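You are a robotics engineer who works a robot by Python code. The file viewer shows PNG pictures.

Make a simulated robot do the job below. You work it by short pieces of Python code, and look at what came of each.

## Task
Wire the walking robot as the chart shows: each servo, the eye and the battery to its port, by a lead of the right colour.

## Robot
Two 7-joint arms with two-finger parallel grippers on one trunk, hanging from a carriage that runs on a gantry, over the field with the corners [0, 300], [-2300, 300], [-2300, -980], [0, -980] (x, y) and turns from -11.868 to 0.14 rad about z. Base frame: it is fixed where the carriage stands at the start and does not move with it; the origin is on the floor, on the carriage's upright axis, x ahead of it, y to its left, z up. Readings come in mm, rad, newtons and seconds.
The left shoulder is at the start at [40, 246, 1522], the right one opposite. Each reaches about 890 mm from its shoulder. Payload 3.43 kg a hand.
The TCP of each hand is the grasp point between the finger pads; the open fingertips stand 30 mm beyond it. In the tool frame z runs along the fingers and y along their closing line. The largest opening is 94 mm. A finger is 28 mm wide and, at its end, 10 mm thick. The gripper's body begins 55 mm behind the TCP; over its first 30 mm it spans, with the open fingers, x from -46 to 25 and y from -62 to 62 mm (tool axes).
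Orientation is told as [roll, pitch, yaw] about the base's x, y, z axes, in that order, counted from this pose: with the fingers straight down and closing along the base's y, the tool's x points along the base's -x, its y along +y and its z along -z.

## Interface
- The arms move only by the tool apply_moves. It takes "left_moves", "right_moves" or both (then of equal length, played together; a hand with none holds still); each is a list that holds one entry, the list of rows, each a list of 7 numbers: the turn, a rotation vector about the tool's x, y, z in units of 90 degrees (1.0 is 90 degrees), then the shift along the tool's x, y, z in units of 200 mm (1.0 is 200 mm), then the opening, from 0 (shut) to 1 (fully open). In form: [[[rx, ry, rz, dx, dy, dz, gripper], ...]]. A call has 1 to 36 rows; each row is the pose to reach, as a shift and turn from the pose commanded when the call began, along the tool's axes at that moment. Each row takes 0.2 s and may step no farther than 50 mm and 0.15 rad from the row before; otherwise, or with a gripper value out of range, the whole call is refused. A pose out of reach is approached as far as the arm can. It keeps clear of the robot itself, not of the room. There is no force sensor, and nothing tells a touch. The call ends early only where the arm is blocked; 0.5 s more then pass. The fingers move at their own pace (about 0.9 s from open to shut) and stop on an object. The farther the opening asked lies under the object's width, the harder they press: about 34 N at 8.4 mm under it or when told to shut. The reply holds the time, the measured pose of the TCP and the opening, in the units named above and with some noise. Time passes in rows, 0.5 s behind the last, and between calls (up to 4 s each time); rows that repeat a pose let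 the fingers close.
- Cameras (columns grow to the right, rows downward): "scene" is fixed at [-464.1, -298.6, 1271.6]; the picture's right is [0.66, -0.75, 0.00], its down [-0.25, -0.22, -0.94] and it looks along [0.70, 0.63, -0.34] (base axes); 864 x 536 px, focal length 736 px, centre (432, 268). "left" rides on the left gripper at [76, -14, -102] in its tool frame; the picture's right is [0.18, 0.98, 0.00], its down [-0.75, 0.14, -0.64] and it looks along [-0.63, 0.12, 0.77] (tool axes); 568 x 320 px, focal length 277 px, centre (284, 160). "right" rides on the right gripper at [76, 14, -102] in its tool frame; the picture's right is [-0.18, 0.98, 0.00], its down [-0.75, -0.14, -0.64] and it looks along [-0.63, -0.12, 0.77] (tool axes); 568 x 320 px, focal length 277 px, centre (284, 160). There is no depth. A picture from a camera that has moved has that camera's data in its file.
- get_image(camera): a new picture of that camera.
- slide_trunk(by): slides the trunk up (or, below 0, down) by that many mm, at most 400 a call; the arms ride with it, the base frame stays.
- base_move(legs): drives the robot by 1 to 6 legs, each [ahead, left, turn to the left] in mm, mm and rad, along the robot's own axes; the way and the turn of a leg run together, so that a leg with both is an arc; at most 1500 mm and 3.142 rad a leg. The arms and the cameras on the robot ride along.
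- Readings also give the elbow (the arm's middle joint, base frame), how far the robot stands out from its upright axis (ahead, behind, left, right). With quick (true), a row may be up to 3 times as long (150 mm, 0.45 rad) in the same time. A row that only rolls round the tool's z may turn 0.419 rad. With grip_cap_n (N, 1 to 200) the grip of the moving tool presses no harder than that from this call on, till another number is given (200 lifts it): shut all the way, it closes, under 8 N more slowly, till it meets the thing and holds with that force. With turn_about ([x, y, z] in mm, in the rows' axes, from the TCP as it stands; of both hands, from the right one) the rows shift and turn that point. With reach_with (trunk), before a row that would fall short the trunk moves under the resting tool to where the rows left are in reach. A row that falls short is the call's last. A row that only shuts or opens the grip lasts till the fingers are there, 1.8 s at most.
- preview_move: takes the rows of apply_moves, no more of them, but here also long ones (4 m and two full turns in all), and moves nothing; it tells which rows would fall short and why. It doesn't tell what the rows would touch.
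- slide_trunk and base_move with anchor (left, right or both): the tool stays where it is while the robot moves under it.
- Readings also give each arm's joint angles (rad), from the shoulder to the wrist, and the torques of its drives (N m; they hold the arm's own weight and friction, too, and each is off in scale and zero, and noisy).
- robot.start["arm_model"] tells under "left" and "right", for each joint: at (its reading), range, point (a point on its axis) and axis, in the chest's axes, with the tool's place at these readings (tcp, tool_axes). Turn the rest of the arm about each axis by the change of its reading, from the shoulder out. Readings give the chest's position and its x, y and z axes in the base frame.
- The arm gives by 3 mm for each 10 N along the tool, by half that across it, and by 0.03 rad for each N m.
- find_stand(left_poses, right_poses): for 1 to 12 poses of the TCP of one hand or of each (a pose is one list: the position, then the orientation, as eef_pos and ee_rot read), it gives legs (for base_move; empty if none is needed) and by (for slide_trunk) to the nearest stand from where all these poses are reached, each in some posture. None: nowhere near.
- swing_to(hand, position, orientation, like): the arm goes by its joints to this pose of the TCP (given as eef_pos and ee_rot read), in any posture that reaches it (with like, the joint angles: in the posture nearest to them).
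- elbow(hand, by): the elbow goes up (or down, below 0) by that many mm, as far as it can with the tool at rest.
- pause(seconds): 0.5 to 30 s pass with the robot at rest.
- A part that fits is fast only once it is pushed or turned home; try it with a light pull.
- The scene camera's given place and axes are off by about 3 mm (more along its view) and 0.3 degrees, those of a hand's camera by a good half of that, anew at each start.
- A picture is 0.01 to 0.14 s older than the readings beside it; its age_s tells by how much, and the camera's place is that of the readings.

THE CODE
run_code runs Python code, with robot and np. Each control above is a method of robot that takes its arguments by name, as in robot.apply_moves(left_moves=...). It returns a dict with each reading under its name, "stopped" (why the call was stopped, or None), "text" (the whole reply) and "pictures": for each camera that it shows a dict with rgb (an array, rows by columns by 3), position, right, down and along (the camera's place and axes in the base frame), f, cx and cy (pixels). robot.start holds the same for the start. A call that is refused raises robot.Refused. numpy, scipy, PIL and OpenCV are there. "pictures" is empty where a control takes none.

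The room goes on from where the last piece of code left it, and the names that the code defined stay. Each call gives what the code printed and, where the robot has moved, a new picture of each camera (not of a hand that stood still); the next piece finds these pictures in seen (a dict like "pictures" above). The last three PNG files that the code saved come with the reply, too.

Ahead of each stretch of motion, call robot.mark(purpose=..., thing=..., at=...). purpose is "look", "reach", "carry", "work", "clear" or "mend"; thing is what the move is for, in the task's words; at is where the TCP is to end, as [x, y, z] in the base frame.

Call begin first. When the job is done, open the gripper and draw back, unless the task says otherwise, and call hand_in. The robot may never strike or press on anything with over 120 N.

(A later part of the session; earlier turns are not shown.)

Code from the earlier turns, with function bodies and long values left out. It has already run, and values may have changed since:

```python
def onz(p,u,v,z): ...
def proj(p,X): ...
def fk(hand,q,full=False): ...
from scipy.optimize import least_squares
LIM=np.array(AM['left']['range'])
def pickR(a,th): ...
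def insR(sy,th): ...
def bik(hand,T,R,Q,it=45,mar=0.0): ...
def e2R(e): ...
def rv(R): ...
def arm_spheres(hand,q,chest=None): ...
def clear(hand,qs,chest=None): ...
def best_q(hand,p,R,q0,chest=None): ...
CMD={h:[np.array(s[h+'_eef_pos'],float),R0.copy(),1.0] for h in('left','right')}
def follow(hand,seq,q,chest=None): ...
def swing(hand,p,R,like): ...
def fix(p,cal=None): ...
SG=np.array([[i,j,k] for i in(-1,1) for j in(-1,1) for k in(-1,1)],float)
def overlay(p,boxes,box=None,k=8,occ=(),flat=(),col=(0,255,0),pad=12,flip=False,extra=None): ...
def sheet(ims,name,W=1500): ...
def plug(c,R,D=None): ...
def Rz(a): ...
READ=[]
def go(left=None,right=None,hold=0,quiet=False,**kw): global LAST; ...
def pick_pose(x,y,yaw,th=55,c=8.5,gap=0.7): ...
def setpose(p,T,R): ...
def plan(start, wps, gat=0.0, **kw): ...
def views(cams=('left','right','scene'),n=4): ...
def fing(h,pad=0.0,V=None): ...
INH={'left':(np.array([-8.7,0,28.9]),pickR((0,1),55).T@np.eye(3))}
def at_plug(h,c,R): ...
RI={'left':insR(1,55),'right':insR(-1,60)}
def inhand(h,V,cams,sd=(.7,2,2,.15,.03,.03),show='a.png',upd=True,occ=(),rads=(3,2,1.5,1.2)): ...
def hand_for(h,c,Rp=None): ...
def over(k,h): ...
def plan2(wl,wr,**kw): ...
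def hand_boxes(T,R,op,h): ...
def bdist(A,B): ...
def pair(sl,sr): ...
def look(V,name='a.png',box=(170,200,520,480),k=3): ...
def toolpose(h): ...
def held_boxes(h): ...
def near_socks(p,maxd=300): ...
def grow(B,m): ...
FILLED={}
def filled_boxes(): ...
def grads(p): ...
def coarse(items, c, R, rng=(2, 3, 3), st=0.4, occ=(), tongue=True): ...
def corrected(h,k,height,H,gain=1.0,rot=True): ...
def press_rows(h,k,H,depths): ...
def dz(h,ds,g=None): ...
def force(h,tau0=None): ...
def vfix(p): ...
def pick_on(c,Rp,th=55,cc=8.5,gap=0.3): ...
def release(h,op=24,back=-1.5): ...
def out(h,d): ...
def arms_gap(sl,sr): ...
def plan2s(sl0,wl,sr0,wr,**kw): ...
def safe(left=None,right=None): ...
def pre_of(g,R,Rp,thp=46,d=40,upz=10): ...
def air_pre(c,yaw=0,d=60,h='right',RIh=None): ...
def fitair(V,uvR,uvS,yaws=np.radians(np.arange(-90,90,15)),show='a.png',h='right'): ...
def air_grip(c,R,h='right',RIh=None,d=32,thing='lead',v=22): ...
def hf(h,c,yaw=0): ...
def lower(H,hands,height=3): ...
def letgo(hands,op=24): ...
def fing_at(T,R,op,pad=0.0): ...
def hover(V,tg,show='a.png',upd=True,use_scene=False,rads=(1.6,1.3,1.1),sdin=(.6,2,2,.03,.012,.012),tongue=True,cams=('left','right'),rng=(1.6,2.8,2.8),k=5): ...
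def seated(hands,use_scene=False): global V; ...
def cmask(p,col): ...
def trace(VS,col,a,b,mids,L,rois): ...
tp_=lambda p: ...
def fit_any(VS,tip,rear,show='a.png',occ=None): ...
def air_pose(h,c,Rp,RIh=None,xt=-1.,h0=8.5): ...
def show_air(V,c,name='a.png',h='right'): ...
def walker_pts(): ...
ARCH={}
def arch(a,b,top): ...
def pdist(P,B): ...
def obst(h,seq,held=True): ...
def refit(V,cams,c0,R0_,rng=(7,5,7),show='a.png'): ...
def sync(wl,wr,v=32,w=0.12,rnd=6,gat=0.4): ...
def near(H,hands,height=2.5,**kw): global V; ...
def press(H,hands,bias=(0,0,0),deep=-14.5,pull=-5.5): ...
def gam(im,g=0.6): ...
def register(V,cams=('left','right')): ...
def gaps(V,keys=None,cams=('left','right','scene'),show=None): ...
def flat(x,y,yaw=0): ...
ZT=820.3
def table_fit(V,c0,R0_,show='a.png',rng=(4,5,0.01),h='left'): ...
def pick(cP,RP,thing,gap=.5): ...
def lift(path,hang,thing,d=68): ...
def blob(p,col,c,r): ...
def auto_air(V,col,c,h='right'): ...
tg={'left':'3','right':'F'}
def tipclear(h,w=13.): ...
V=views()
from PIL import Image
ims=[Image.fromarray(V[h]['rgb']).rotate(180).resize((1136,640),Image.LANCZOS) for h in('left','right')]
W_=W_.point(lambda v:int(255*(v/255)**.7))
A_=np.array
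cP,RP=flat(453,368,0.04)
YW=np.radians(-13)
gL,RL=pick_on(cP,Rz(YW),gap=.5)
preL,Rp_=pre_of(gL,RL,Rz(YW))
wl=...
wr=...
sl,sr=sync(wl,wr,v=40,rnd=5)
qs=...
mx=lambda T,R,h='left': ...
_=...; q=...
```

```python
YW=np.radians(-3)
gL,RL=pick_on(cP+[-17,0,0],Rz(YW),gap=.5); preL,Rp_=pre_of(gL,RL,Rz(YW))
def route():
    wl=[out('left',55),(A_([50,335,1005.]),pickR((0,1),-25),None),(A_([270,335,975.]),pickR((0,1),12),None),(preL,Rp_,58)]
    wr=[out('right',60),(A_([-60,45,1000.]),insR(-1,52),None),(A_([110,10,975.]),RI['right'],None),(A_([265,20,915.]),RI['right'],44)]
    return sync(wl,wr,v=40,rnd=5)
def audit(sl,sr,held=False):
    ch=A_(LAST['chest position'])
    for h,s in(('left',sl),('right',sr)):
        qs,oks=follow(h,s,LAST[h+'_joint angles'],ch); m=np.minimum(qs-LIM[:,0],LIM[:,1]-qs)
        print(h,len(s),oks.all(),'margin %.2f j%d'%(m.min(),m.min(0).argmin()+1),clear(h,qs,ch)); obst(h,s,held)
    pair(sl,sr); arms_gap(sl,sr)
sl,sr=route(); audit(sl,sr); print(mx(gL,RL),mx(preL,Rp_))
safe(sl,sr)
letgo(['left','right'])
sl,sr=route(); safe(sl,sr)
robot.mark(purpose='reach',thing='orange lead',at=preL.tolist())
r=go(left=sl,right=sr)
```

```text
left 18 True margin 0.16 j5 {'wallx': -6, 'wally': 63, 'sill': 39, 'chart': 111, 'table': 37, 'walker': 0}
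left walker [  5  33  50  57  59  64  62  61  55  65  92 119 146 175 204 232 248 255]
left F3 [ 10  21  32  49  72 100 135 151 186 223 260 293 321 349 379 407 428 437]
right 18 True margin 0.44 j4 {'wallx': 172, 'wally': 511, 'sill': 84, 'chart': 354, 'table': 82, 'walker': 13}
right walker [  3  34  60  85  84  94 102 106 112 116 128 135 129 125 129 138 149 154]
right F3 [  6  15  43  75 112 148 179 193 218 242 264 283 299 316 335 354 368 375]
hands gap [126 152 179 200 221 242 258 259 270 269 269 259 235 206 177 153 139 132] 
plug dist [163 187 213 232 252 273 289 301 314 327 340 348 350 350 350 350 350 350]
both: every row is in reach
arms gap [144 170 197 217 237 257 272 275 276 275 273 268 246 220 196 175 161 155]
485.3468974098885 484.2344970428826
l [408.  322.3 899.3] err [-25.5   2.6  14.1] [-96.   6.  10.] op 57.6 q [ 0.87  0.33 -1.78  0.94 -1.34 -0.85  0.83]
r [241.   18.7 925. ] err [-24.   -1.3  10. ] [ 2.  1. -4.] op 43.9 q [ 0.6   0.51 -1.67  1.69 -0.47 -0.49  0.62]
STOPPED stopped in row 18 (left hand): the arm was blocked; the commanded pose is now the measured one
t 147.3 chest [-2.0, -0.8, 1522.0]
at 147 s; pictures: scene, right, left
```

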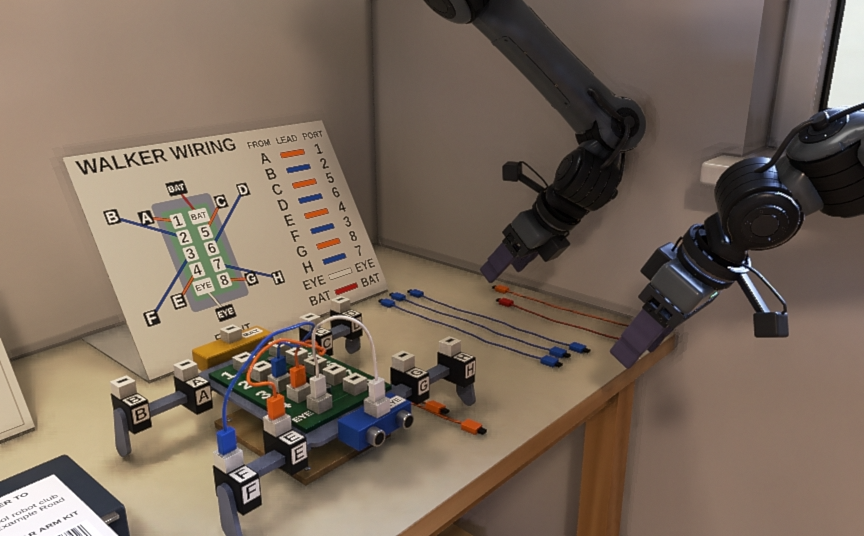

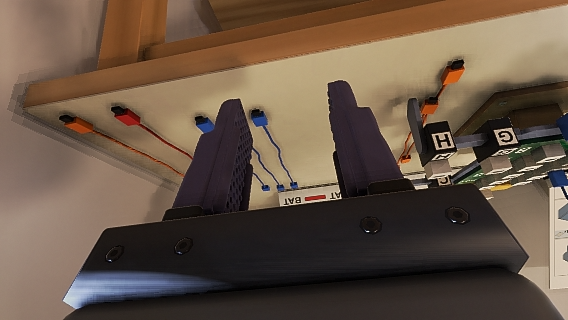

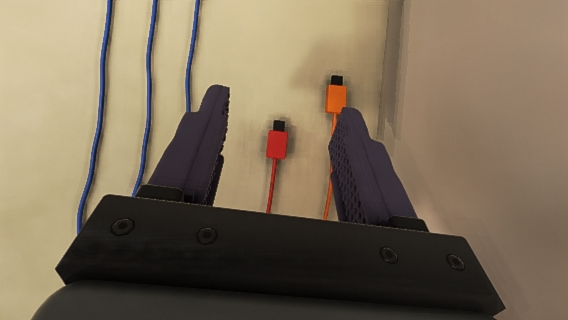

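```python
print(r['text'][:1500])
ch=A_(LAST['chest position'])
old={h:list(CMD[h]) for h in CMD}
for h in CMD: CMD[h]=[A_(LAST[h+'_eef_pos'],float),e2R(LAST[h+'_ee_rot']),CMD[h][2]]
q=A_(LAST['left_joint angles']); S=arm_spheres('left',q,ch); print(np.c_[S,S[:,0]+S[:,3]].round())
q2,ok=best_q('left',preL,Rp_,q,ch); S=arm_spheres('left',q2,ch); print(q2,ok);print((S[:,0]+S[:,3]).round())
V=views()
for uv in[(381,140),(384,60),(388,0),(398,140),(410,0)]: print(uv,onz(fix(V['left']),*uv,ZT))
print(np.round(fk('left',q,True)[2]+ch))
```

```text
t: 147.3
left_eef_pos: [408.0, 322.3, 899.3]
left_ee_rot: [-0.002, 0.707, -1.615]
left_opening: 57.6
left_joint angles: [0.866, 0.328, -1.78, 0.942, -1.344, -0.853, 0.827]
left_joint torques: [21.55, 2.76, 2.1, 0.15, -1.09, -0.43, -0.16]
left_elbow: [286.7, 325.5, 1299.2]
right_eef_pos: [241.0, 18.7, 925.0]
right_ee_rot: [0.001, -0.526, 1.566]
right_opening: 43.9
right_joint angles: [0.599, 0.513, -1.674, 1.689, -0.473, -0.49, 0.618]
right_joint torques: [9.55, -0.73, 3.77, 4.77, 0.82, 0.36, 0.07]
right_elbow: [214.9, -385.3, 1264.7]
left joints allow a turn about the tool's z of: [4.189, -5.585]
right joints allow a turn about the tool's z of: [3.665, -4.189]
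trunk travel left (down, up): [-675.0, 106.0]
robot x, y, heading: [-1.3, 5.9, 0.003]
stands out: [513.0, 94.0, 404.0, 455.0]
chest position: [-2.0, -0.8, 1522.0]
chest axes: [[1.0, 0.0, -0.0012], [0.0, 1.0, 0.0002], [0.0012, -0.0002, 1.0]]
stopped in row 18 (left hand): the arm was blocked; the commanded pose is now the measured one
[[  38.  245. 1522.   58.   96.]
 [ 100.  265. 1467.   58.  158.]
 [ 162.  286. 1412.   58.  220.]
 [ 224.  306. 1358.   58.  282.]
 [ 286.  326. 1303.   58.  344.]
 [ 286.  326. 1303.   50.  336.]
 [ 326.  292. 1254.   50.  376.]
 [ 366.  259. 1206.   50.  416.]
 [ 406.  226. 1157.   50.  456.]
 [ 446.  192. 1109.   50.  496.]
 [ 446.  192. 1109.   45.  491.]
 [ 403.  198. 1044.   45.  448.]
 [ 403.  198. 1044.   45.  448.]
 [ 404.  227. 1010.   45.  449.]
 [ 406.  256.  976.   45.  451.]
 [ 434.  264.  950.   36.  470.]
 [ 378.  266.  950.   36.  414.]
 [ 408.  309. 1037.   34.  442.]
 [ 408.  308.  915.   22.  430.]
 [ 409.  329.  891.   18.  427.]]
[ 0.54  0.34 -1.1   0.89 -0.79 -1.47 -0.05] True
[ 96. 141. 186. 231. 276. 268. 320. 372. 423. 475. 470. 471. 471. 473. 475. 494. 438. 466. 455. 452.]
(381, 140) [493.35 343.44 820.3 ]
(384, 60) [489.68 406.4  820.3 ]
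(388, 0) [488.36 454.05 820.3 ]
(398, 140) [507.43 344.96 820.3 ]
(410, 0) [506.66 457.16 820.3 ]
[[  38.  172. 1522.]
 [  38.  245. 1522.]
 [ 111.  278. 1460.]
 [ 286.  326. 1303.]
 [ 446.  192. 1109.]
 [ 403.  198. 1044.]
 [ 405.  233. 1002.]]
at 147 s; pictures: none, as the robot has not moved
```

```python
for a in READ[-6:]: print(a['t'],a['robot x, y, heading'],a['chest position'])
cP,RP=table_fit(V,*flat(453,368,0.04),rng=(8,8,0.01))
rng=np.random.default_rng(0)
def postures(h,p,R,n=400):
    Q0=A_(LAST[h+'_joint angles'])+rng.normal(size=(n,7))*[0.5,0.4,1.0,0.3,0.8,0.5,1.0]
    Q,ok,pts=bik(h,np.repeat((p-ch)[None],n,0),R,np.clip(Q0,LIM[:,0]+.1,LIM[:,1]-.1),it=60); Q=Q[ok]
    return Q[np.argsort(Q[:,2])]
for yw,off in((-3,17),(-12,17),(-20,17)):
    g_,R_=pick_on(cP+[-off,0,0],Rz(np.radians(yw)),gap=.5); Q=postures('left',g_,R_); print('yaw',yw,len(Q))
    for q in Q[::max(1,len(Q)//14)]:
        S=arm_spheres('left',q,ch); print('  ',q.round(2),'m %.2f'%np.minimum(q-LIM[:,0],LIM[:,1]-q).min(),'arm x',(S[:15,0]+S[:15,3]).max().round(),'elbow',S[4,:3].round(),'wrist',S[9,:3].round())
print(LIM)
```

```text
139.4 [-1.2, 5.9, 0.003] [0.2, 1.7, 1521.4]
140.8 [-1.2, 5.9, 0.003] [-1.0, -0.5, 1523.2]
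141.6 [-1.2, 5.9, 0.003] [-0.9, -0.3, 1523.4]
142.3 [-1.3, 6.0, 0.003] [-0.5, -0.2, 1520.0]
143.3 [-1.2, 5.9, 0.003] [0.4, 0.1, 1522.0]
147.3 [-1.3, 5.9, 0.003] [-2.0, -0.8, 1522.0]
  fit [(87, 0.21)] sd [0.05 0.06 0.05] [0.1 0.1 0.3]
plug [452.76 369.46 823.84] yaw 2.1
yaw -3 400
   [ 0.55  0.21 -1.28  0.56 -0.3  -1.38 -0.4 ] m 0.52 arm x 476.0 elbow [ 223.  287. 1240.] wrist [ 398.  226. 1024.]
   [ 0.55  0.22 -1.27  0.57 -0.27 -1.39 -0.43] m 0.53 arm x 476.0 elbow [ 221.  289. 1239.] wrist [ 396.  226. 1023.]
   [ 0.55  0.22 -1.27  0.57 -0.27 -1.39 -0.43] m 0.53 arm x 476.0 elbow [ 221.  289. 1239.] wrist [ 396.  226. 1023.]
   [ 0.55  0.22 -1.27  0.57 -0.26 -1.39 -0.44] m 0.53 arm x 476.0 elbow [ 221.  289. 1239.] wrist [ 396.  226. 1023.]
   [ 0.55  0.22 -1.27  0.57 -0.26 -1.39 -0.44] m 0.54 arm x 476.0 elbow [ 221.  289. 1238.] wrist [ 396.  226. 1023.]
   [ 0.55  0.22 -1.27  0.57 -0.26 -1.39 -0.44] m 0.54 arm x 476.0 elbow [ 221.  289. 1238.] wrist [ 395.  226. 1023.]
   [ 0.54  0.22 -1.27  0.57 -0.26 -1.39 -0.44] m 0.54 arm x 476.0 elbow [ 221.  289. 1238.] wrist [ 395.  226. 1023.]
   [ 0.54  0.22 -1.27  0.57 -0.26 -1.39 -0.44] m 0.54 arm x 476.0 elbow [ 221.  289. 1238.] wrist [ 395.  226. 1022.]
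   [ 0.54  0.22 -1.27  0.57 -0.25 -1.39 -0.44] m 0.54 arm x 476.0 elbow [ 221.  289. 1238.] wrist [ 395.  226. 1022.]
   [ 0.54  0.22 -1.27  0.57 -0.25 -1.39 -0.44] m 0.54 arm x 476.0 elbow [ 220.  289. 1238.] wrist [ 395.  226. 1022.]
   [ 0.54  0.22 -1.27  0.57 -0.25 -1.39 -0.45] m 0.54 arm x 476.0 elbow [ 220.  289. 1238.] wrist [ 395.  226. 1022.]
   [ 0.54  0.22 -1.27  0.57 -0.25 -1.39 -0.45] m 0.54 arm x 476.0 elbow [ 220.  289. 1238.] wrist [ 395.  226. 1022.]
   [ 0.54  0.22 -1.27  0.57 -0.25 -1.39 -0.45] m 0.54 arm x 476.0 elbow [ 220.  289. 1238.] wrist [ 395.  226. 1022.]
   [ 0.54  0.22 -1.27  0.58 -0.23 -1.4  -0.47] m 0.54 arm x 476.0 elbow [ 219.  290. 1237.] wrist [ 393.  225. 1022.]
   [ 0.72 -0.36  2.03  0.59 -0.15  0.83  2.31] m 0.05 arm x 476.0 elbow [ 244.  154. 1267.] wrist [ 383.  177. 1020.]
yaw -12 384
   [ 0.61  0.26 -1.5   0.65 -0.6  -1.3  -0.08] m 0.61 arm x 460.0 elbow [ 233.  303. 1249.] wrist [ 399.  226. 1031.]
   [ 0.61  0.27 -1.49  0.66 -0.57 -1.32 -0.12] m 0.63 arm x 460.0 elbow [ 231.  306. 1248.] wrist [ 396.  227. 1030.]
   [ 0.6   0.27 -1.49  0.66 -0.57 -1.32 -0.12] m 0.63 arm x 460.0 elbow [ 230.  306. 1248.] wrist [ 396.  227. 1030.]
   [ 0.6   0.27 -1.49  0.67 -0.56 -1.32 -0.13] m 0.63 arm x 460.0 elbow [ 230.  307. 1248.] wrist [ 396.  228. 1030.]
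   [ 0.6   0.27 -1.48  0.67 -0.56 -1.32 -0.13] m 0.63 arm x 460.0 elbow [ 230.  307. 1248.] wrist [ 395.  228. 1030.]
   [ 0.6   0.27 -1.48  0.67 -0.56 -1.32 -0.14] m 0.63 arm x 460.0 elbow [ 230.  307. 1248.] wrist [ 395.  228. 1030.]
   [ 0.6   0.27 -1.48  0.67 -0.55 -1.32 -0.14] m 0.64 arm x 460.0 elbow [ 229.  307. 1248.] wrist [ 395.  228. 1030.]
   [ 0.6   0.28 -1.48  0.67 -0.55 -1.33 -0.14] m 0.64 arm x 460.0 elbow [ 229.  308. 1248.] wrist [ 395.  228. 1030.]
   [ 0.6   0.28 -1.48  0.68 -0.54 -1.33 -0.15] m 0.64 arm x 460.0 elbow [ 228.  309. 1247.] wrist [ 394.  228. 1030.]
   [ 0.59  0.28 -1.47  0.68 -0.53 -1.33 -0.17] m 0.65 arm x 460.0 elbow [ 228.  309. 1247.] wrist [ 393.  229. 1030.]
   [ 0.59  0.28 -1.47  0.69 -0.51 -1.34 -0.18] m 0.65 arm x 460.0 elbow [ 227.  310. 1247.] wrist [ 392.  229. 1029.]
   [ 0.59  0.29 -1.46  0.69 -0.5  -1.34 -0.2 ] m 0.66 arm x 460.0 elbow [ 226.  311. 1246.] wrist [ 391.  230. 1029.]
   [ 0.58  0.29 -1.45  0.7  -0.46 -1.35 -0.24] m 0.66 arm x 460.0 elbow [ 223.  314. 1245.] wrist [ 388.  231. 1028.]
   [ 0.56  0.31 -1.43  0.73 -0.38 -1.37 -0.32] m 0.64 arm x 460.0 elbow [ 218.  318. 1243.] wrist [ 382.  232. 1026.]
   [ 0.43  0.27 -1.3   0.71  0.43 -1.36 -1.1 ] m 0.65 arm x 460.0 elbow [ 184.  307. 1221.] wrist [334. 219. 995.]
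yaw -20 379
   [ 0.66  0.31 -1.7   0.75 -0.69 -1.25  0.04] m 0.71 arm x 446.0 elbow [ 239.  318. 1258.] wrist [ 387.  225. 1032.]
   [ 0.65  0.32 -1.68  0.77 -0.65 -1.26  0.  ] m 0.72 arm x 446.0 elbow [ 237.  322. 1257.] wrist [ 384.  228. 1032.]
   [ 0.65  0.32 -1.68  0.77 -0.65 -1.27 -0.  ] m 0.72 arm x 446.0 elbow [ 236.  322. 1256.] wrist [ 384.  228. 1032.]
   [ 0.65  0.32 -1.67  0.77 -0.64 -1.27 -0.01] m 0.72 arm x 446.0 elbow [ 236.  323. 1256.] wrist [ 384.  228. 1032.]
   [ 0.65  0.32 -1.67  0.77 -0.64 -1.27 -0.01] m 0.72 arm x 446.0 elbow [ 235.  323. 1256.] wrist [ 383.  229. 1032.]
   [ 0.65  0.32 -1.67  0.78 -0.63 -1.27 -0.02] m 0.73 arm x 446.0 elbow [ 235.  324. 1256.] wrist [ 383.  229. 1032.]
   [ 0.64  0.33 -1.66  0.78 -0.62 -1.28 -0.03] m 0.73 arm x 446.0 elbow [ 235.  325. 1256.] wrist [ 382.  229. 1032.]
   [ 0.64  0.33 -1.66  0.78 -0.61 -1.28 -0.04] m 0.73 arm x 446.0 elbow [ 234.  325. 1256.] wrist [ 382.  230. 1032.]
   [ 0.64  0.33 -1.65  0.79 -0.6  -1.28 -0.05] m 0.72 arm x 446.0 elbow [ 233.  326. 1255.] wrist [ 381.  230. 1032.]
   [ 0.63  0.34 -1.64  0.79 -0.58 -1.29 -0.07] m 0.72 arm x 446.0 elbow [ 232.  328. 1255.] wrist [ 380.  231. 1031.]
   [ 0.63  0.34 -1.64  0.8  -0.57 -1.3  -0.09] m 0.71 arm x 446.0 elbow [ 231.  329. 1254.] wrist [ 378.  232. 1031.]
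   [ 0.62  0.35 -1.63  0.81 -0.54 -1.31 -0.13] m 0.70 arm x 446.0 elbow [ 228.  331. 1254.] wrist [ 376.  234. 1031.]
   [ 0.61  0.36 -1.6   0.83 -0.48 -1.32 -0.19] m 0.69 arm x 446.0 elbow [ 225.  335. 1252.] wrist [ 372.  236. 1030.]
   [ 0.59  0.37 -1.58  0.85 -0.39 -1.34 -0.28] m 0.67 arm x 446.0 elbow [ 219.  340. 1250.] wrist [ 366.  238. 1028.]
   [ 0.39  0.32 -1.36  0.8   0.57 -1.29 -1.26] m 0.71 arm x 446.0 elbow [ 171.  324. 1219.] wrist [308. 226. 989.]
[[-1.15  2.97]
 [-0.4   2.57]
 [-2.57  2.57]
 [ 0.03  2.51]
 [-1.47  1.47]
 [-2.01  2.01]
 [-3.    3.  ]]
at 147 s; pictures: a.png
```

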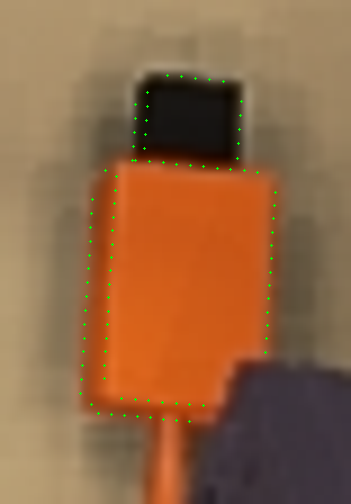

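```python
YW=np.radians(-10); cG=cP+[-15,0,0]
gL,RL=pick_on(cG,Rz(YW),gap=.5); preL,Rp_=pre_of(gL,RL,Rz(YW),thp=48,d=30,upz=10)
def selfm(h,p,R,q,j,vals):
    o=[]
    for v in vals:
        f=lambda x:(lambda T,Rm:np.r_[T+ch-p,rv(Rm@R.T)*300,(x[j]-v)*300])(*fk(h,x)[:2])
        s=least_squares(f,q); q=s.x; o.append((q.copy(),s.cost))
    return o
q0=A_(LAST['left_joint angles'])
for q,c in selfm('left',preL,Rp_,q0,4,[-1.2,-.9,-.6,-.3,0,.3,.6]):
    P=[];X=[]
    for u in np.linspace(0,1,9):
        qq=q0+(q-q0)*u; T,R=fk('left',qq)[:2]; S=arm_spheres('left',qq,ch); X.append(((S[:15,0]+S[:15,3]).max().round(),round(mx(T+ch,R)))); P.append((T+ch).round())
    print(q.round(2),round(c,2),'arm/hand x',[(int(a),b) for a,b in X],'mid',P[4],'end',P[-1])
```

```text
[ 0.95  0.05 -2.41  0.7  -1.2  -0.45  0.94] 0.0 arm/hand x [(496, 460), (490, 455), (485, 452), (481, 451), (477, 452), (475, 455), (475, 461), (475, 468), (477, 478)] mid [401. 322. 878.] end [431. 329. 879.]
[ 1.04 -0.24 -3.22  0.88 -0.9   0.17  1.48] 0.0 arm/hand x [(496, 460), (474, 441), (453, 425), (435, 415), (422, 412), (415, 416), (416, 429), (436, 450), (463, 478)] mid [360. 291. 845.] end [431. 329. 879.]
[ 1.02 -0.4  -3.62  0.98 -0.6   0.36  1.8 ] 0.0 arm/hand x [(496, 460), (461, 431), (428, 406), (400, 388), (381, 381), (373, 386), (391, 404), (421, 436), (463, 478)] mid [330. 271. 816.] end [431. 329. 879.]
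[ 0.95 -0.52 -3.95  1.04 -0.3   0.45  2.09] 0.0 arm/hand x [(496, 460), (448, 421), (402, 385), (365, 359), (343, 348), (341, 354), (366, 379), (408, 422), (463, 478)] mid [298. 265. 789.] end [431. 329. 879.]
[ 0.83 -0.59 -4.29  1.06  0.    0.47  2.36] 0.0 arm/hand x [(496, 460), (434, 408), (375, 362), (332, 327), (327, 313), (323, 322), (343, 355), (397, 410), (463, 478)] mid [263. 277. 762.] end [431. 329. 879.]
[ 0.69 -0.62 -4.65  1.04  0.3   0.45  2.64] 0.0 arm/hand x [(496, 460), (419, 395), (347, 336), (318, 296), (309, 280), (302, 294), (325, 337), (389, 402), (463, 478)] mid [232. 308. 739.] end [431. 329. 879.]
[ 0.53 -0.58 -5.04  0.98  0.6   0.36  2.92] 0.0 arm/hand x [(496, 460), (403, 382), (320, 315), (302, 271), (290, 259), (280, 280), (321, 331), (390, 402), (463, 478)] mid [213. 359. 724.] end [431. 329. 879.]
at 147 s; pictures: none, as the robot has not moved
```

```python
cand={}
for q,c in selfm('left',preL,Rp_,A_([0.6,0.3,-1.4,0.85,-0.7,-1.4,-0.1]),4,[-1.0,-.8,-.6,-.3,0,.3]):
    P=[];X=[]
    for u in np.linspace(0,1,9):
        qq=q0+(q-q0)*u; T,R=fk('left',qq)[:2]; S=arm_spheres('left',qq,ch); X.append(((S[:15,0]+S[:15,3]).max().round(),round(mx(T+ch,R)))); P.append((T+ch).round())
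    print(q.round(2),round(c,2),'arm/hand x',[(int(a),b) for a,b in X],'mid',P[4],'end',P[-1],'elbow',S[4,:3].round()); cand[round(q[4],1)]=q
```

```text
[ 0.66  0.33 -1.42  0.83 -1.   -1.29  0.24] 0.0 arm/hand x [(496, 460), (495, 464), (493, 468), (492, 472), (490, 474), (488, 476), (485, 478), (482, 478), (479, 478)] mid [427. 313. 884.] end [431. 329. 879.] elbow [ 246.  326. 1265.]
[ 0.58  0.38 -1.29  0.92 -0.8  -1.4  -0.01] 0.0 arm/hand x [(496, 460), (492, 464), (488, 468), (484, 472), (480, 475), (476, 478), (472, 479), (467, 479), (463, 478)] mid [430. 302. 877.] end [431. 329. 879.] elbow [ 224.  342. 1254.]
[ 0.52  0.41 -1.23  0.98 -0.6  -1.45 -0.22] 0.0 arm/hand x [(496, 460), (490, 464), (484, 468), (478, 473), (472, 476), (466, 479), (463, 481), (464, 480), (463, 478)] mid [432. 292. 872.] end [431. 329. 879.] elbow [ 209.  352. 1248.]
[ 0.46  0.43 -1.19  1.04 -0.3  -1.48 -0.51] 0.0 arm/hand x [(496, 460), (487, 465), (478, 470), (469, 475), (461, 480), (464, 483), (466, 484), (465, 483), (463, 478)] mid [439. 279. 864.] end [431. 329. 879.] elbow [ 192.  359. 1241.]
[ 0.42  0.42 -1.19  1.05  0.   -1.49 -0.78] 0.0 arm/hand x [(496, 460), (484, 466), (473, 473), (462, 480), (465, 486), (469, 489), (470, 490), (468, 486), (463, 478)] mid [447. 268. 859.] end [431. 329. 879.] elbow [ 181.  358. 1235.]
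[ 0.39  0.4  -1.19  1.04  0.3  -1.48 -1.05] 0.0 arm/hand x [(496, 460), (483, 469), (470, 478), (467, 487), (473, 495), (477, 499), (477, 498), (473, 491), (463, 478)] mid [459. 256. 855.] end [431. 329. 879.] elbow [ 173.  351. 1228.]
at 147 s; pictures: none, as the robot has not moved
```

```python
robot.mark(purpose='mend',thing='orange lead (wrist away from the wall)',at=preL.tolist())
r=swing('left',preL,Rp_,cand[-0.6])
V=views(); cP,RP=table_fit(V,cP,RP)
q=A_(LAST['left_joint angles']); S=arm_spheres('left',q,ch); print((S[:,0]+S[:,3]).round())
```

```text
l [430.5 330.5 877.7] err [-0.2  1.3 -1. ] [ 2. -2. -3.] op 57.6 q [ 0.52  0.41 -1.23  0.99 -0.6  -1.45 -0.21]
r [242.4  19.  924.7] err [ 1.4  0.3 -0.3] [0. 1. 3.] op 43.9 q [ 0.6   0.51 -1.68  1.69 -0.47 -0.49  0.62]
t 149.2 chest [-1.1, 0.5, 1521.8]
  fit [(105, 0.23)] sd [0.04 0.05 0.05] [0.1 0.1 0.3]
plug [452.3  368.74 823.83] yaw 2.3
[ 96. 138. 181. 223. 266. 258. 305. 352. 399. 446. 441. 449. 449. 455. 461. 482. 427. 458. 449. 449.]
at 149 s; pictures: scene, left, a.png
```

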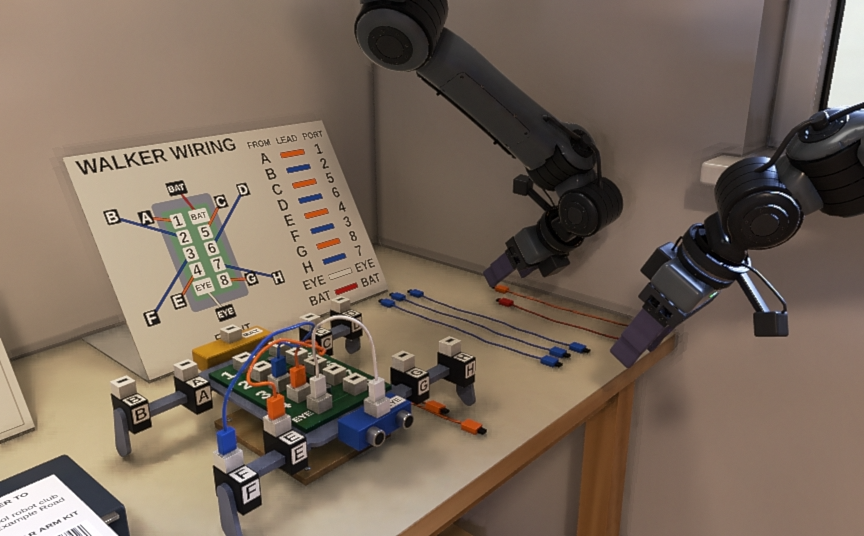

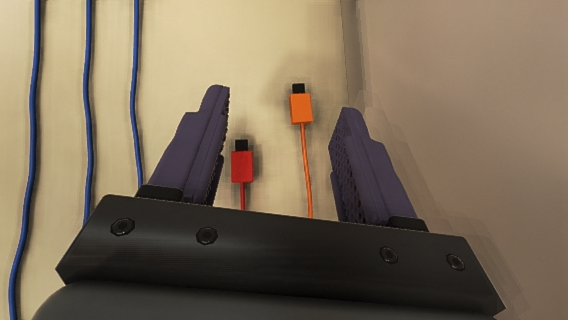

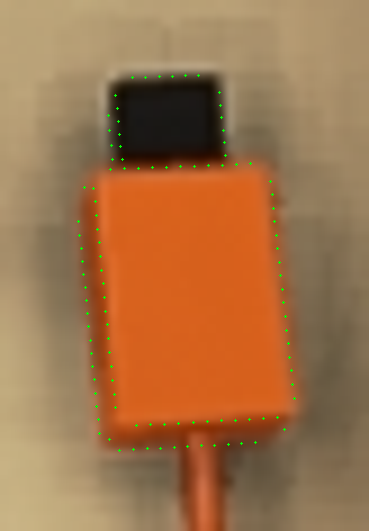

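```python
COL='orange'
RG=Rz(np.radians(-7)); cG=cP-15*RG[:,0]
gL,RL=pick_on(cG,RG,gap=.5); print(mx(gL,RL))
r=pick(cG,RG,'orange lead')
V=views(); B=plug(*(lambda T,R:(T+R@INH['left'][0],R@INH['left'][1]))(*toolpose('left')))
sheet([overlay(fix(V['left']),B,k=6,pad=14)],'a.png')
q=A_(LAST['left_joint angles']); S=arm_spheres('left',q,ch); print((S[:,0]+S[:,3]).round())
```

```text
483.01289223173944
l [435.2 352.3 849. ] err [0.1 0.2 0.4] [ 4. -0. -1.] op 13.0 q [ 0.58  0.24 -1.37  0.6  -0.44 -1.36 -0.26]
r [242.4  18.9 924.6] err [ 1.4  0.2 -0.4] [0. 1. 3.] op 43.9 q [ 0.6   0.51 -1.68  1.69 -0.47 -0.49  0.62]
t 151.7 chest [-1.0, 0.5, 1521.8]
[ 96. 143. 190. 238. 285. 277. 320. 363. 406. 449. 444. 460. 460. 465. 470. 490. 435. 463. 455. 454.]
at 152 s; pictures: scene, left, a.png
```

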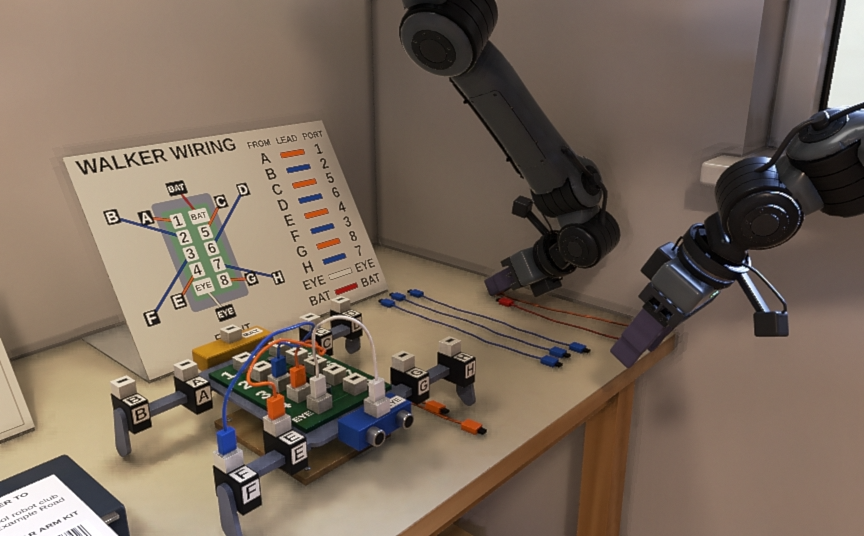

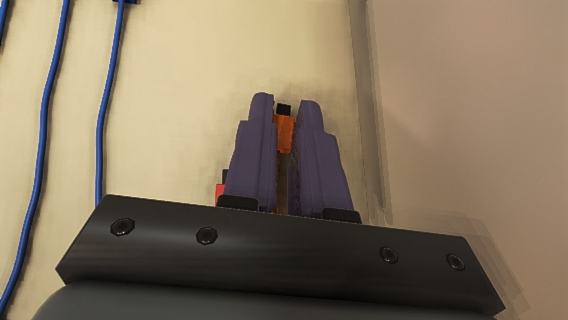

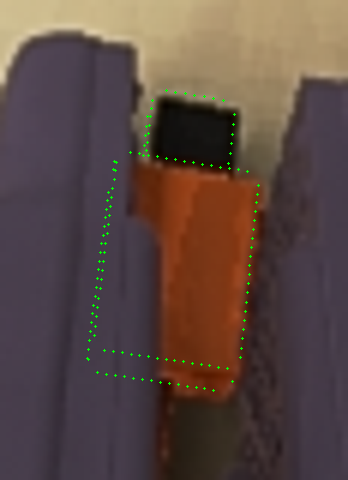

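```python
def follow0(hand,seq,q,chest):
    qs=[];q=A_(q,float)
    for p,R,g in seq:
        Q,ok,_=bik(hand,(p-chest)[None],R,q[None],it=7); q=Q[0]; qs.append(q)
    return A_(qs)
# test on the bumped path
qa=READ[-4]['left_joint angles']; print([a['t'] for a in READ[-5:]])
qa=[a for a in READ if a['t']==143.3][0]['left_joint angles']
print(follow0('left',sl,qa,ch)[-5:].round(2)); print(follow('left',sl,qa,ch)[0][-5:].round(2))
def audit(sl,sr,held=False,minc=12):
    ch=A_(LAST['chest position']); bad=[]
    for h,s in(('left',sl),('right',sr)):
        if s is None: continue
        qs,oks=follow(h,s,LAST[h+'_joint angles'],ch); q0s=follow0(h,s,LAST[h+'_joint angles'],ch); m=np.minimum(qs-LIM[:,0],LIM[:,1]-qs)
        c=clear(h,np.vstack([qs,q0s]),ch); print(h,len(s),oks.all(),'margin %.2f j%d'%(m.min(),m.min(0).argmin()+1),c); obst(h,s,held)
        bad+=[(h,k,v) for k,v in c.items() if k not in('table','walker') and v<minc]
    if sl is not None and sr is not None: pair(sl,sr); arms_gap(sl,sr)
    assert not bad,bad
def lift_seq(path,hang,d=68):
    wl=[]
    for c,t,yw in path:
        R=Rz(np.radians(yw))@pickR((0,1),t); wl.append((at_plug('left',c,R),R,None))
    sl=plan(CMD['left'],wl,v=34,w=0.115); sr=plan(CMD['right'],[(*air_pre(hang,d=d),44)],v=25); sr=[tuple(CMD['right'])]*(len(sl)-len(sr))+sr
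    return sl,sr
hang=(268,165,885)
sl,sr=lift_seq([((430,355,875),48,-10),((412,300,985),22,-10),((365,235,1070),-10,0),((268,200,1077),-35,0)],hang)
for f in(lambda *a:follow(*a)[0],follow0):
    qs=f('left',sl,LAST['left_joint angles'],ch); print([int((lambda S:(S[:,0]+S[:,3]).max())(arm_spheres('left',q,ch))) for q in qs]); print(qs[:,4].round(1))
audit(sl,sr,True)
```

```text
[141.6, 142.3, 143.3, 147.3, 151.7]
[[ 0.94  0.66 -1.83  1.52 -1.3  -0.77  1.  ]
 [ 0.93  0.5  -1.86  1.28 -1.34 -0.77  0.98]
 [ 0.91  0.34 -1.88  1.   -1.34 -0.77  0.9 ]
 [ 0.88  0.2  -1.91  0.75 -1.3  -0.76  0.8 ]
 [ 0.86  0.13 -1.92  0.6  -1.26 -0.75  0.73]]
[[ 0.94  0.66 -1.84  1.52 -1.3  -0.76  1.  ]
 [ 1.    0.47 -1.98  1.29 -1.31 -0.69  1.03]
 [ 0.98  0.3  -2.05  1.02 -1.3  -0.64  0.98]
 [ 0.93  0.17 -2.06  0.76 -1.29 -0.63  0.88]
 [ 0.88  0.11 -2.02  0.59 -1.26 -0.66  0.78]]
[488, 483, 478, 475, 472, 469, 464, 458, 451, 443, 434, 420, 400, 380, 362, 349, 343]
[-0.5 -0.6 -0.7 -0.9 -0.9 -0.9 -0.9 -0.8 -0.6 -0.4 -0.1  0.1  0.1  0.2  0.3  0.4  0.5]
[488, 483, 478, 475, 472, 469, 464, 458, 451, 443, 434, 420, 400, 380, 362, 349, 343]
[-0.5 -0.6 -0.8 -0.9 -1.  -1.1 -1.1 -1.1 -1.1 -1.  -0.8 -0.4 -0.1  0.2  0.3  0.4  0.5]
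left 17 False margin 0.00 j2 {'wallx': 15, 'wally': 255, 'sill': 88, 'chart': 167, 'table': 14, 'walker': 204}
left walker [242 242 248 255 265 275 283 285 284 282 279 272 257 238 221 209 204]
right 17 True margin 0.72 j2 {'wallx': 164, 'wally': 600, 'sill': 76, 'chart': 416, 'table': 61, 'walker': 115}
right walker [141 141 141 141 141 141 141 141 141 141 141 141 136 128 122 120 120]
hands gap [141 147 155 177 202 227 238 240 244 249 239 226 205 178 156 142 135] 
plug dist [396 384 370 356 344 335 326 317 308 302 295 287 270 248 230 221 218]
both: every row is in reach
arms gap [173 171 177 193 215 234 236 238 241 245 241 232 212 190 175 168 166]
at 152 s; pictures: scene
```

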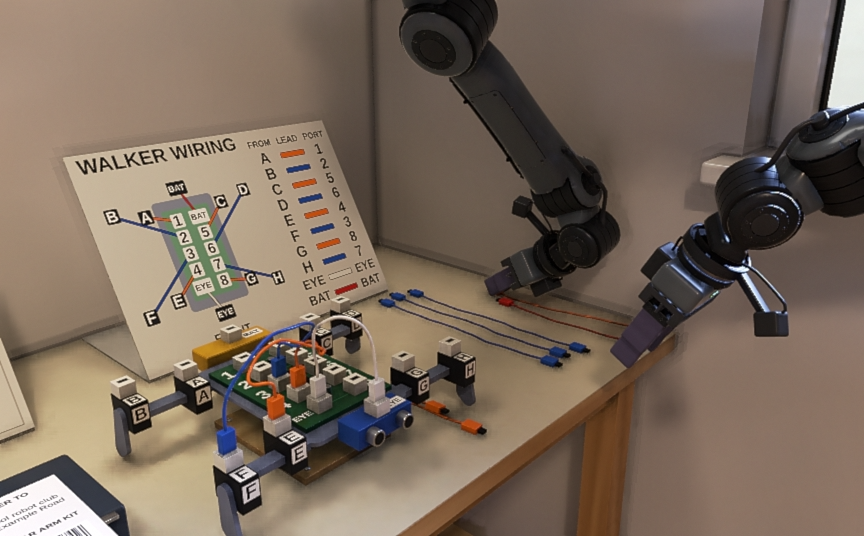

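```python
safe(sl,sr)
robot.mark(purpose='carry',thing='orange lead',at=sl[-1][0].tolist())
r=go(left=sl,right=sr)
```

```text
l [ 268.2  225.8 1096. ] err [ 0.2  0.9 -0.5] [-2. -1. -3.] op 12.9 q [ 1.1   1.36 -1.87  2.22 -0.59 -0.02  0.61]
r [269.9  81.  910.6] err [ 1.9 -1.  -0.4] [ 4.  1. -1.] op 43.9 q [ 0.6   0.31 -1.64  1.48 -0.52 -0.47  0.63]
t 156.8 chest [-0.2, -0.0, 1521.9]
at 157 s; pictures: scene, right, left
```

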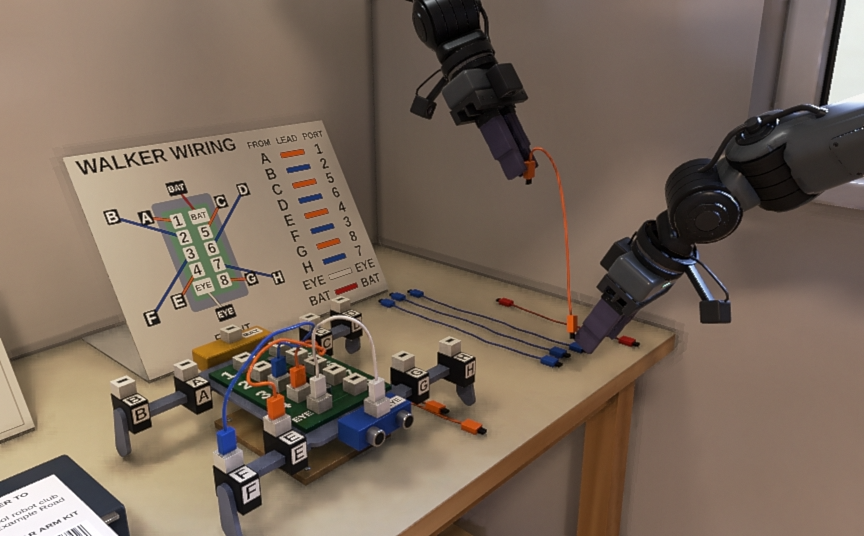

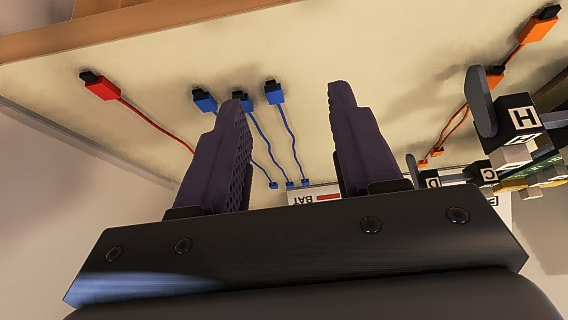

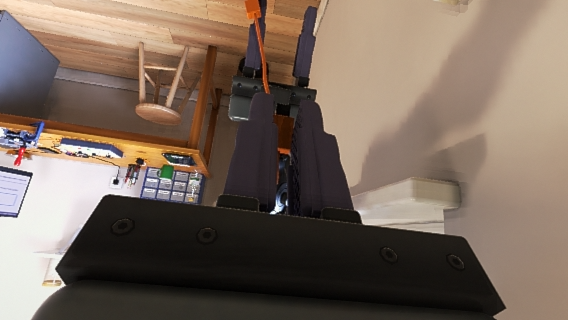

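```python
V=views(); show_air(V,hang,'b.png')
print([blob(V[c],'orange',A_(hang),r_) for c,r_ in(('right',110),('scene',55),('left',80))])
Image.fromarray(V['left']['rgb']).save('a.png')
```

```text
right crop (184,30) k3.5; scene crop 496 268 k6 at x=704
[[array([293.77, 161.46])], [array([555.4 , 319.91])], []]
at 162 s; pictures: b.png, a.png
```

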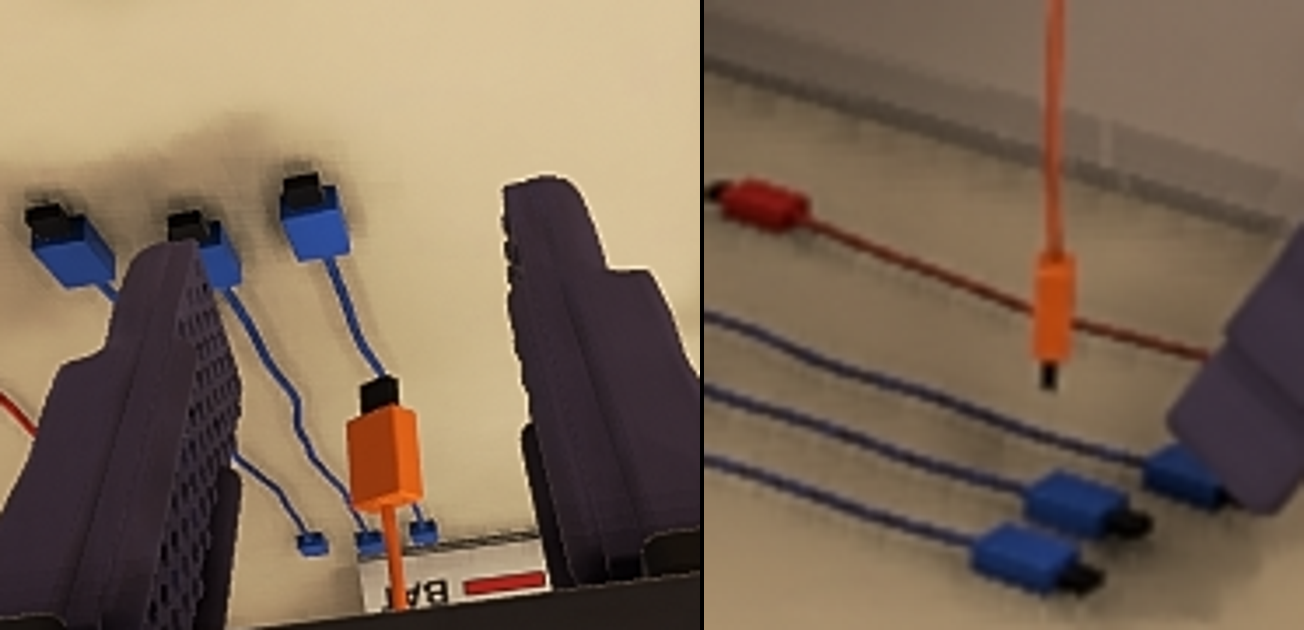

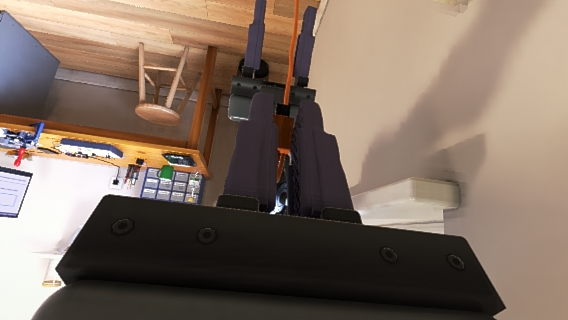

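```python
V=views(); cA,RA=auto_air(V,'orange',A_(hang)); V=views(); cA2,RA2=auto_air(V,'orange',A_(hang)); print(cA2-cA)
```

```text
[274.59 156.   891.  ] [array([ 0.1, -0.6]), array([-0. , -0.3])]
  fit [(96, 0.22), (38, 0.26)] sd [0.09 0.07 0.1 ] [0.5 0.6 0.5]
start yaw 30.0 plug [274.95 157.84 890.55] yaw 33.9 axis [-0.04  0.   -1.  ]
[274.59 156.   891.  ] [array([ 0.1, -0.6]), array([-0. , -0.3])]
  fit [(95, 0.22), (38, 0.26)] sd [0.09 0.07 0.1 ] [0.5 0.6 0.5]
start yaw 30.0 plug [274.95 157.84 890.55] yaw 34.0 axis [-0.04  0.   -1.  ]
[-0. -0.  0.]
at 162 s; pictures: a.png
```

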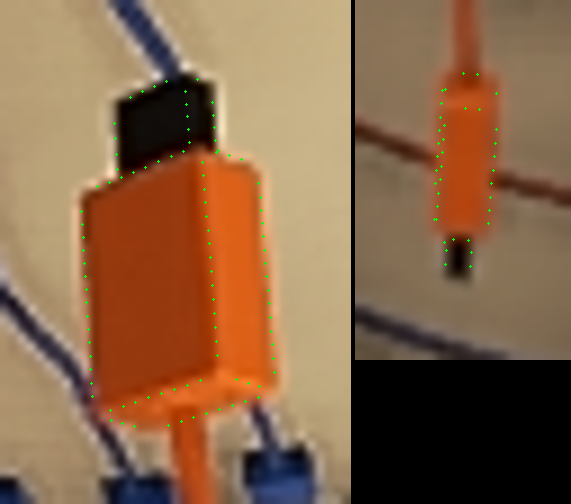

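```python
def air_grip(c,R,h='right',RIh=None,d=32,thing='lead',v=22,xt=-1.,h0=8.5):
    p,Rg=air_pose(h,c,R,RIh,xt,h0); hz=Rg[:,2]*[1,1,0]; hz/=np.linalg.norm(hz)
    seq=plan(CMD[h],[(p-hz*d,Rg,None),(p,Rg,None)],v=v,rnd=4); audit(*( (None,seq) if h=='right' else (seq,None))); safe(**{h:seq})
    robot.mark(purpose='reach',thing=thing+' (its hanging plug)',at=p.tolist())
    r=go(**{h:seq+[seq[-1],(p,Rg,0.0)]})
    T,Rt=toolpose(h); ci=Rt.T@(c-T); ci[1]=0; INH[h]=(ci,Rg.T@R)
    return r
r=air_grip(cA2,RA2,thing='orange lead')
V=views(); B=held_boxes('right'); sheet([overlay(fix(V['right']),B,k=6,pad=14),overlay(fix(V['scene']),B,k=8,pad=14)],'a.png'); print(INH['right'][0])
```

```text
right 8 True margin 0.35 j2 {'wallx': 72, 'wally': 534, 'sill': -7, 'chart': 356, 'table': 61, 'walker': 118}
right walker [121 123 126 130 135 129 120 115]
Traceback (most recent call last):
  File "code121", line 8, in <module>
    r=air_grip(cA2,RA2,thing='orange lead')
  File "code121", line 3, in air_grip
    seq=plan(CMD[h],[(p-hz*d,Rg,None),(p,Rg,None)],v=v,rnd=4); audit(*( (None,seq) if h=='right' else (seq,None))); safe(**{h:seq})
                                                               ~~~~~^^^^^^^^^^^^^^^^^^^^^^^^^^^^^^^^^^^^^^^^^^^^^^
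  File "code117", line 18, in audit
    assert not bad,bad
           ^^^^^^^
AssertionError: [('right', 'sill', -7)]
at 162 s; pictures: none, as the robot has not moved
```

```python
dR=Rz(np.radians(-16)); hang2=cA2+[-42,0,0]
pl=hang2+dR@(CMD['left'][0]-cA2); Rl=dR@CMD['left'][1]
pr,Rr=air_pre(hang2,yaw=np.radians(18),d=52)
sl,sr=sync([(pl,Rl,None)],[(pr,Rr,None)],v=12,w=.06); audit(sl,sr,False); safe(sl,sr)
robot.mark(purpose='carry',thing='orange lead',at=pl.tolist())
r=go(left=sl,right=sr)
```

```text
left 8 True margin 0.30 j4 {'wallx': 168, 'wally': 77, 'sill': 192, 'chart': 263, 'table': 247, 'walker': 185}
left walker [203 201 199 196 194 192 191 190]
right 8 True margin 0.64 j2 {'wallx': 140, 'wally': 588, 'sill': 54, 'chart': 406, 'table': 61, 'walker': 106}
right walker [118 116 112 109 106 103 101 101]
hands gap [134 131 127 124 121 118 116 115] 
plug dist [217 216 214 212 211 210 209 208]
both: every row is in reach
arms gap [142 140 137 134 131 129 127 126]
l [ 244.1  222.8 1095.9] err [-0.6 -1.4 -0.6] [ 2. -2. -2.] op 12.9 q [ 1.13  1.31 -1.87  2.2  -0.74  0.05  0.42]
r [255.1  93.8 915.7] err [ 1.4 -0.3 -0.8] [ 7. -1. -3.] op 43.9 q [ 0.7   0.23 -1.7   1.41 -0.67 -0.33  0.51]
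t 163.8 chest [-0.3, 0.1, 1522.1]
at 164 s; pictures: scene, right, left
```

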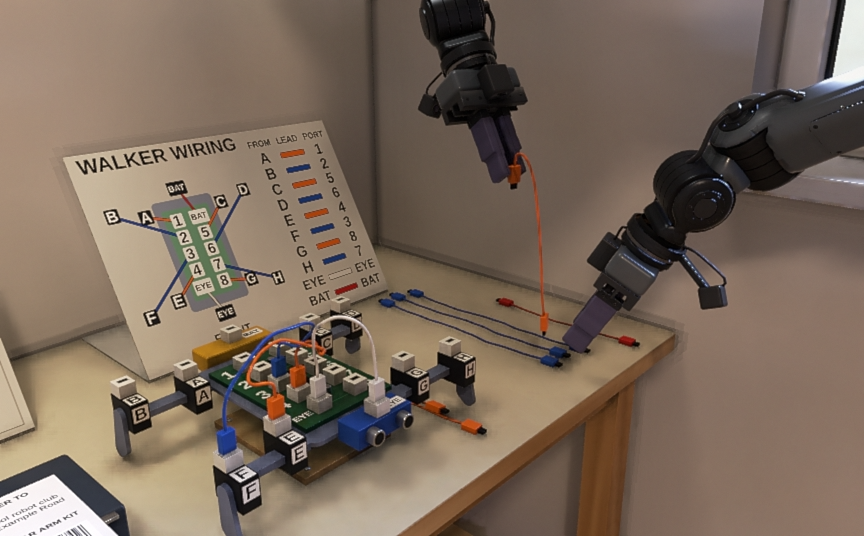

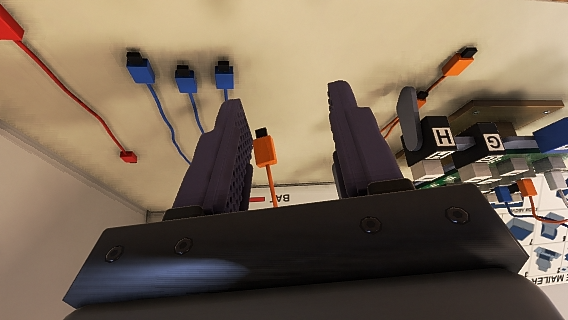

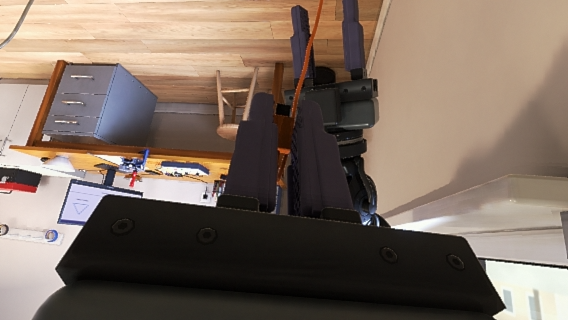

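```python
V=views(); cA,RA=auto_air(V,'orange',hang2); V=views(); cA2,RA2=auto_air(V,'orange',hang2); print(cA2-cA)
```

```text
[244.05 162.54 888.64] [array([ 0. , -0.2]), array([-0. , -0.1])]
  fit [(94, 0.25), (38, 0.35)] sd [0.05 0.07 0.11] [0.6 0.7 0.3]
start yaw 15.0 plug [243.81 163.61 888.48] yaw 17.7 axis [ 0.02  0.05 -1.  ]
[244.06 162.54 888.63] [array([ 0. , -0.2]), array([-0. , -0.1])]
  fit [(94, 0.26), (38, 0.35)] sd [0.05 0.07 0.11] [0.6 0.7 0.3]
start yaw 15.0 plug [243.81 163.6  888.48] yaw 17.7 axis [ 0.02  0.05 -1.  ]
[ 0.   -0.01  0.  ]
at 166 s; pictures: a.png
```

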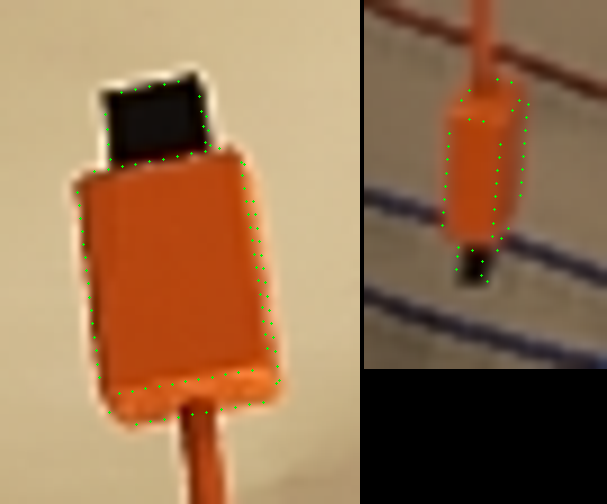

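```python
u0=blob(r['pictures']['right'] | {'cam':'right'},'orange',cA2,60) if False else None
print(proj(fix(V['right']),cA2),proj(fix(V['scene']),cA2))
d_=np.linalg.norm(proj(fix(V['right']),cA2)-[265,151]); print(d_)
if d_<5:
    r=air_grip(cA2,RA2,thing='orange lead')
    V=views(); B=held_boxes('right'); sheet([overlay(fix(V['right']),B,k=6,pad=14),overlay(fix(V['scene']),B,k=8,pad=14)],'a.png'); print(INH['right'][0])
```

```text
[283.82 149.84] [536.47 327.29]
18.85129079694439
at 166 s; pictures: none, as the robot has not moved
```

```python
def air_in(c,R,h='right',RIh=None,d=32,thing='lead',v=22,xt=-1.,h0=8.5,short=10):
    p,Rg=air_pose(h,c,R,RIh,xt,h0); hz=Rg[:,2]*[1,1,0]; hz/=np.linalg.norm(hz)
    seq=plan(CMD[h],[(p-hz*d,Rg,None),(p-hz*short,Rg,None)],v=v,rnd=4); audit(*( (None,seq) if h=='right' else (seq,None))); safe(**{h:seq})
    robot.mark(purpose='reach',thing=thing+' (its hanging plug)',at=p.tolist())
    return go(**{h:seq})
def air_close(c,R,h='right',RIh=None,xt=-1.,h0=8.5):
    p,Rg=air_pose(h,c,R,RIh,xt,h0); seq=plan(CMD[h],[(p,Rg,None)],v=14); safe(**{h:seq})
    r=go(**{h:seq+[(p,Rg,0.0)]})
    T,Rt=toolpose(h); ci=Rt.T@(c-T); ci[1]=0; INH[h]=(ci,Rg.T@R); return r
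r=air_in(cA2,RA2,thing='orange lead',short=16)
V=views(); cA,RA=auto_air(V,'orange',cA2); print(cA-cA2)
```

```text
right 4 True margin 0.55 j2 {'wallx': 143, 'wally': 550, 'sill': 56, 'chart': 367, 'table': 62, 'walker': 90}
right walker [96 93 90 87]
l [ 244.2  222.9 1096. ] err [-0.5 -1.3 -0.5] [ 2. -2. -2.] op 12.9 q [ 1.13  1.31 -1.87  2.2  -0.74  0.05  0.42]
r [254.2 132.4 911.6] err [ 2.   0.5 -0.2] [-4.  1.  5.] op 43.9 q [ 0.67  0.14 -1.7   1.32 -0.62 -0.32  0.47]
t 167.3 chest [-0.2, 0.2, 1522.1]
[241.32 163.91 889.26] [array([-0.3,  1.5]), array([0.2, 0.7])]
  fit [(120, 0.28), (32, 0.38)] sd [0.03 0.07 0.12] [0.4 0.6 0.2]
start yaw 15.0 plug [240.93 164.06 888.17] yaw 19.2 axis [ 0.01  0.02 -1.  ]
[-2.87  0.46 -0.32]
at 167 s; pictures: scene, right, a.png
```

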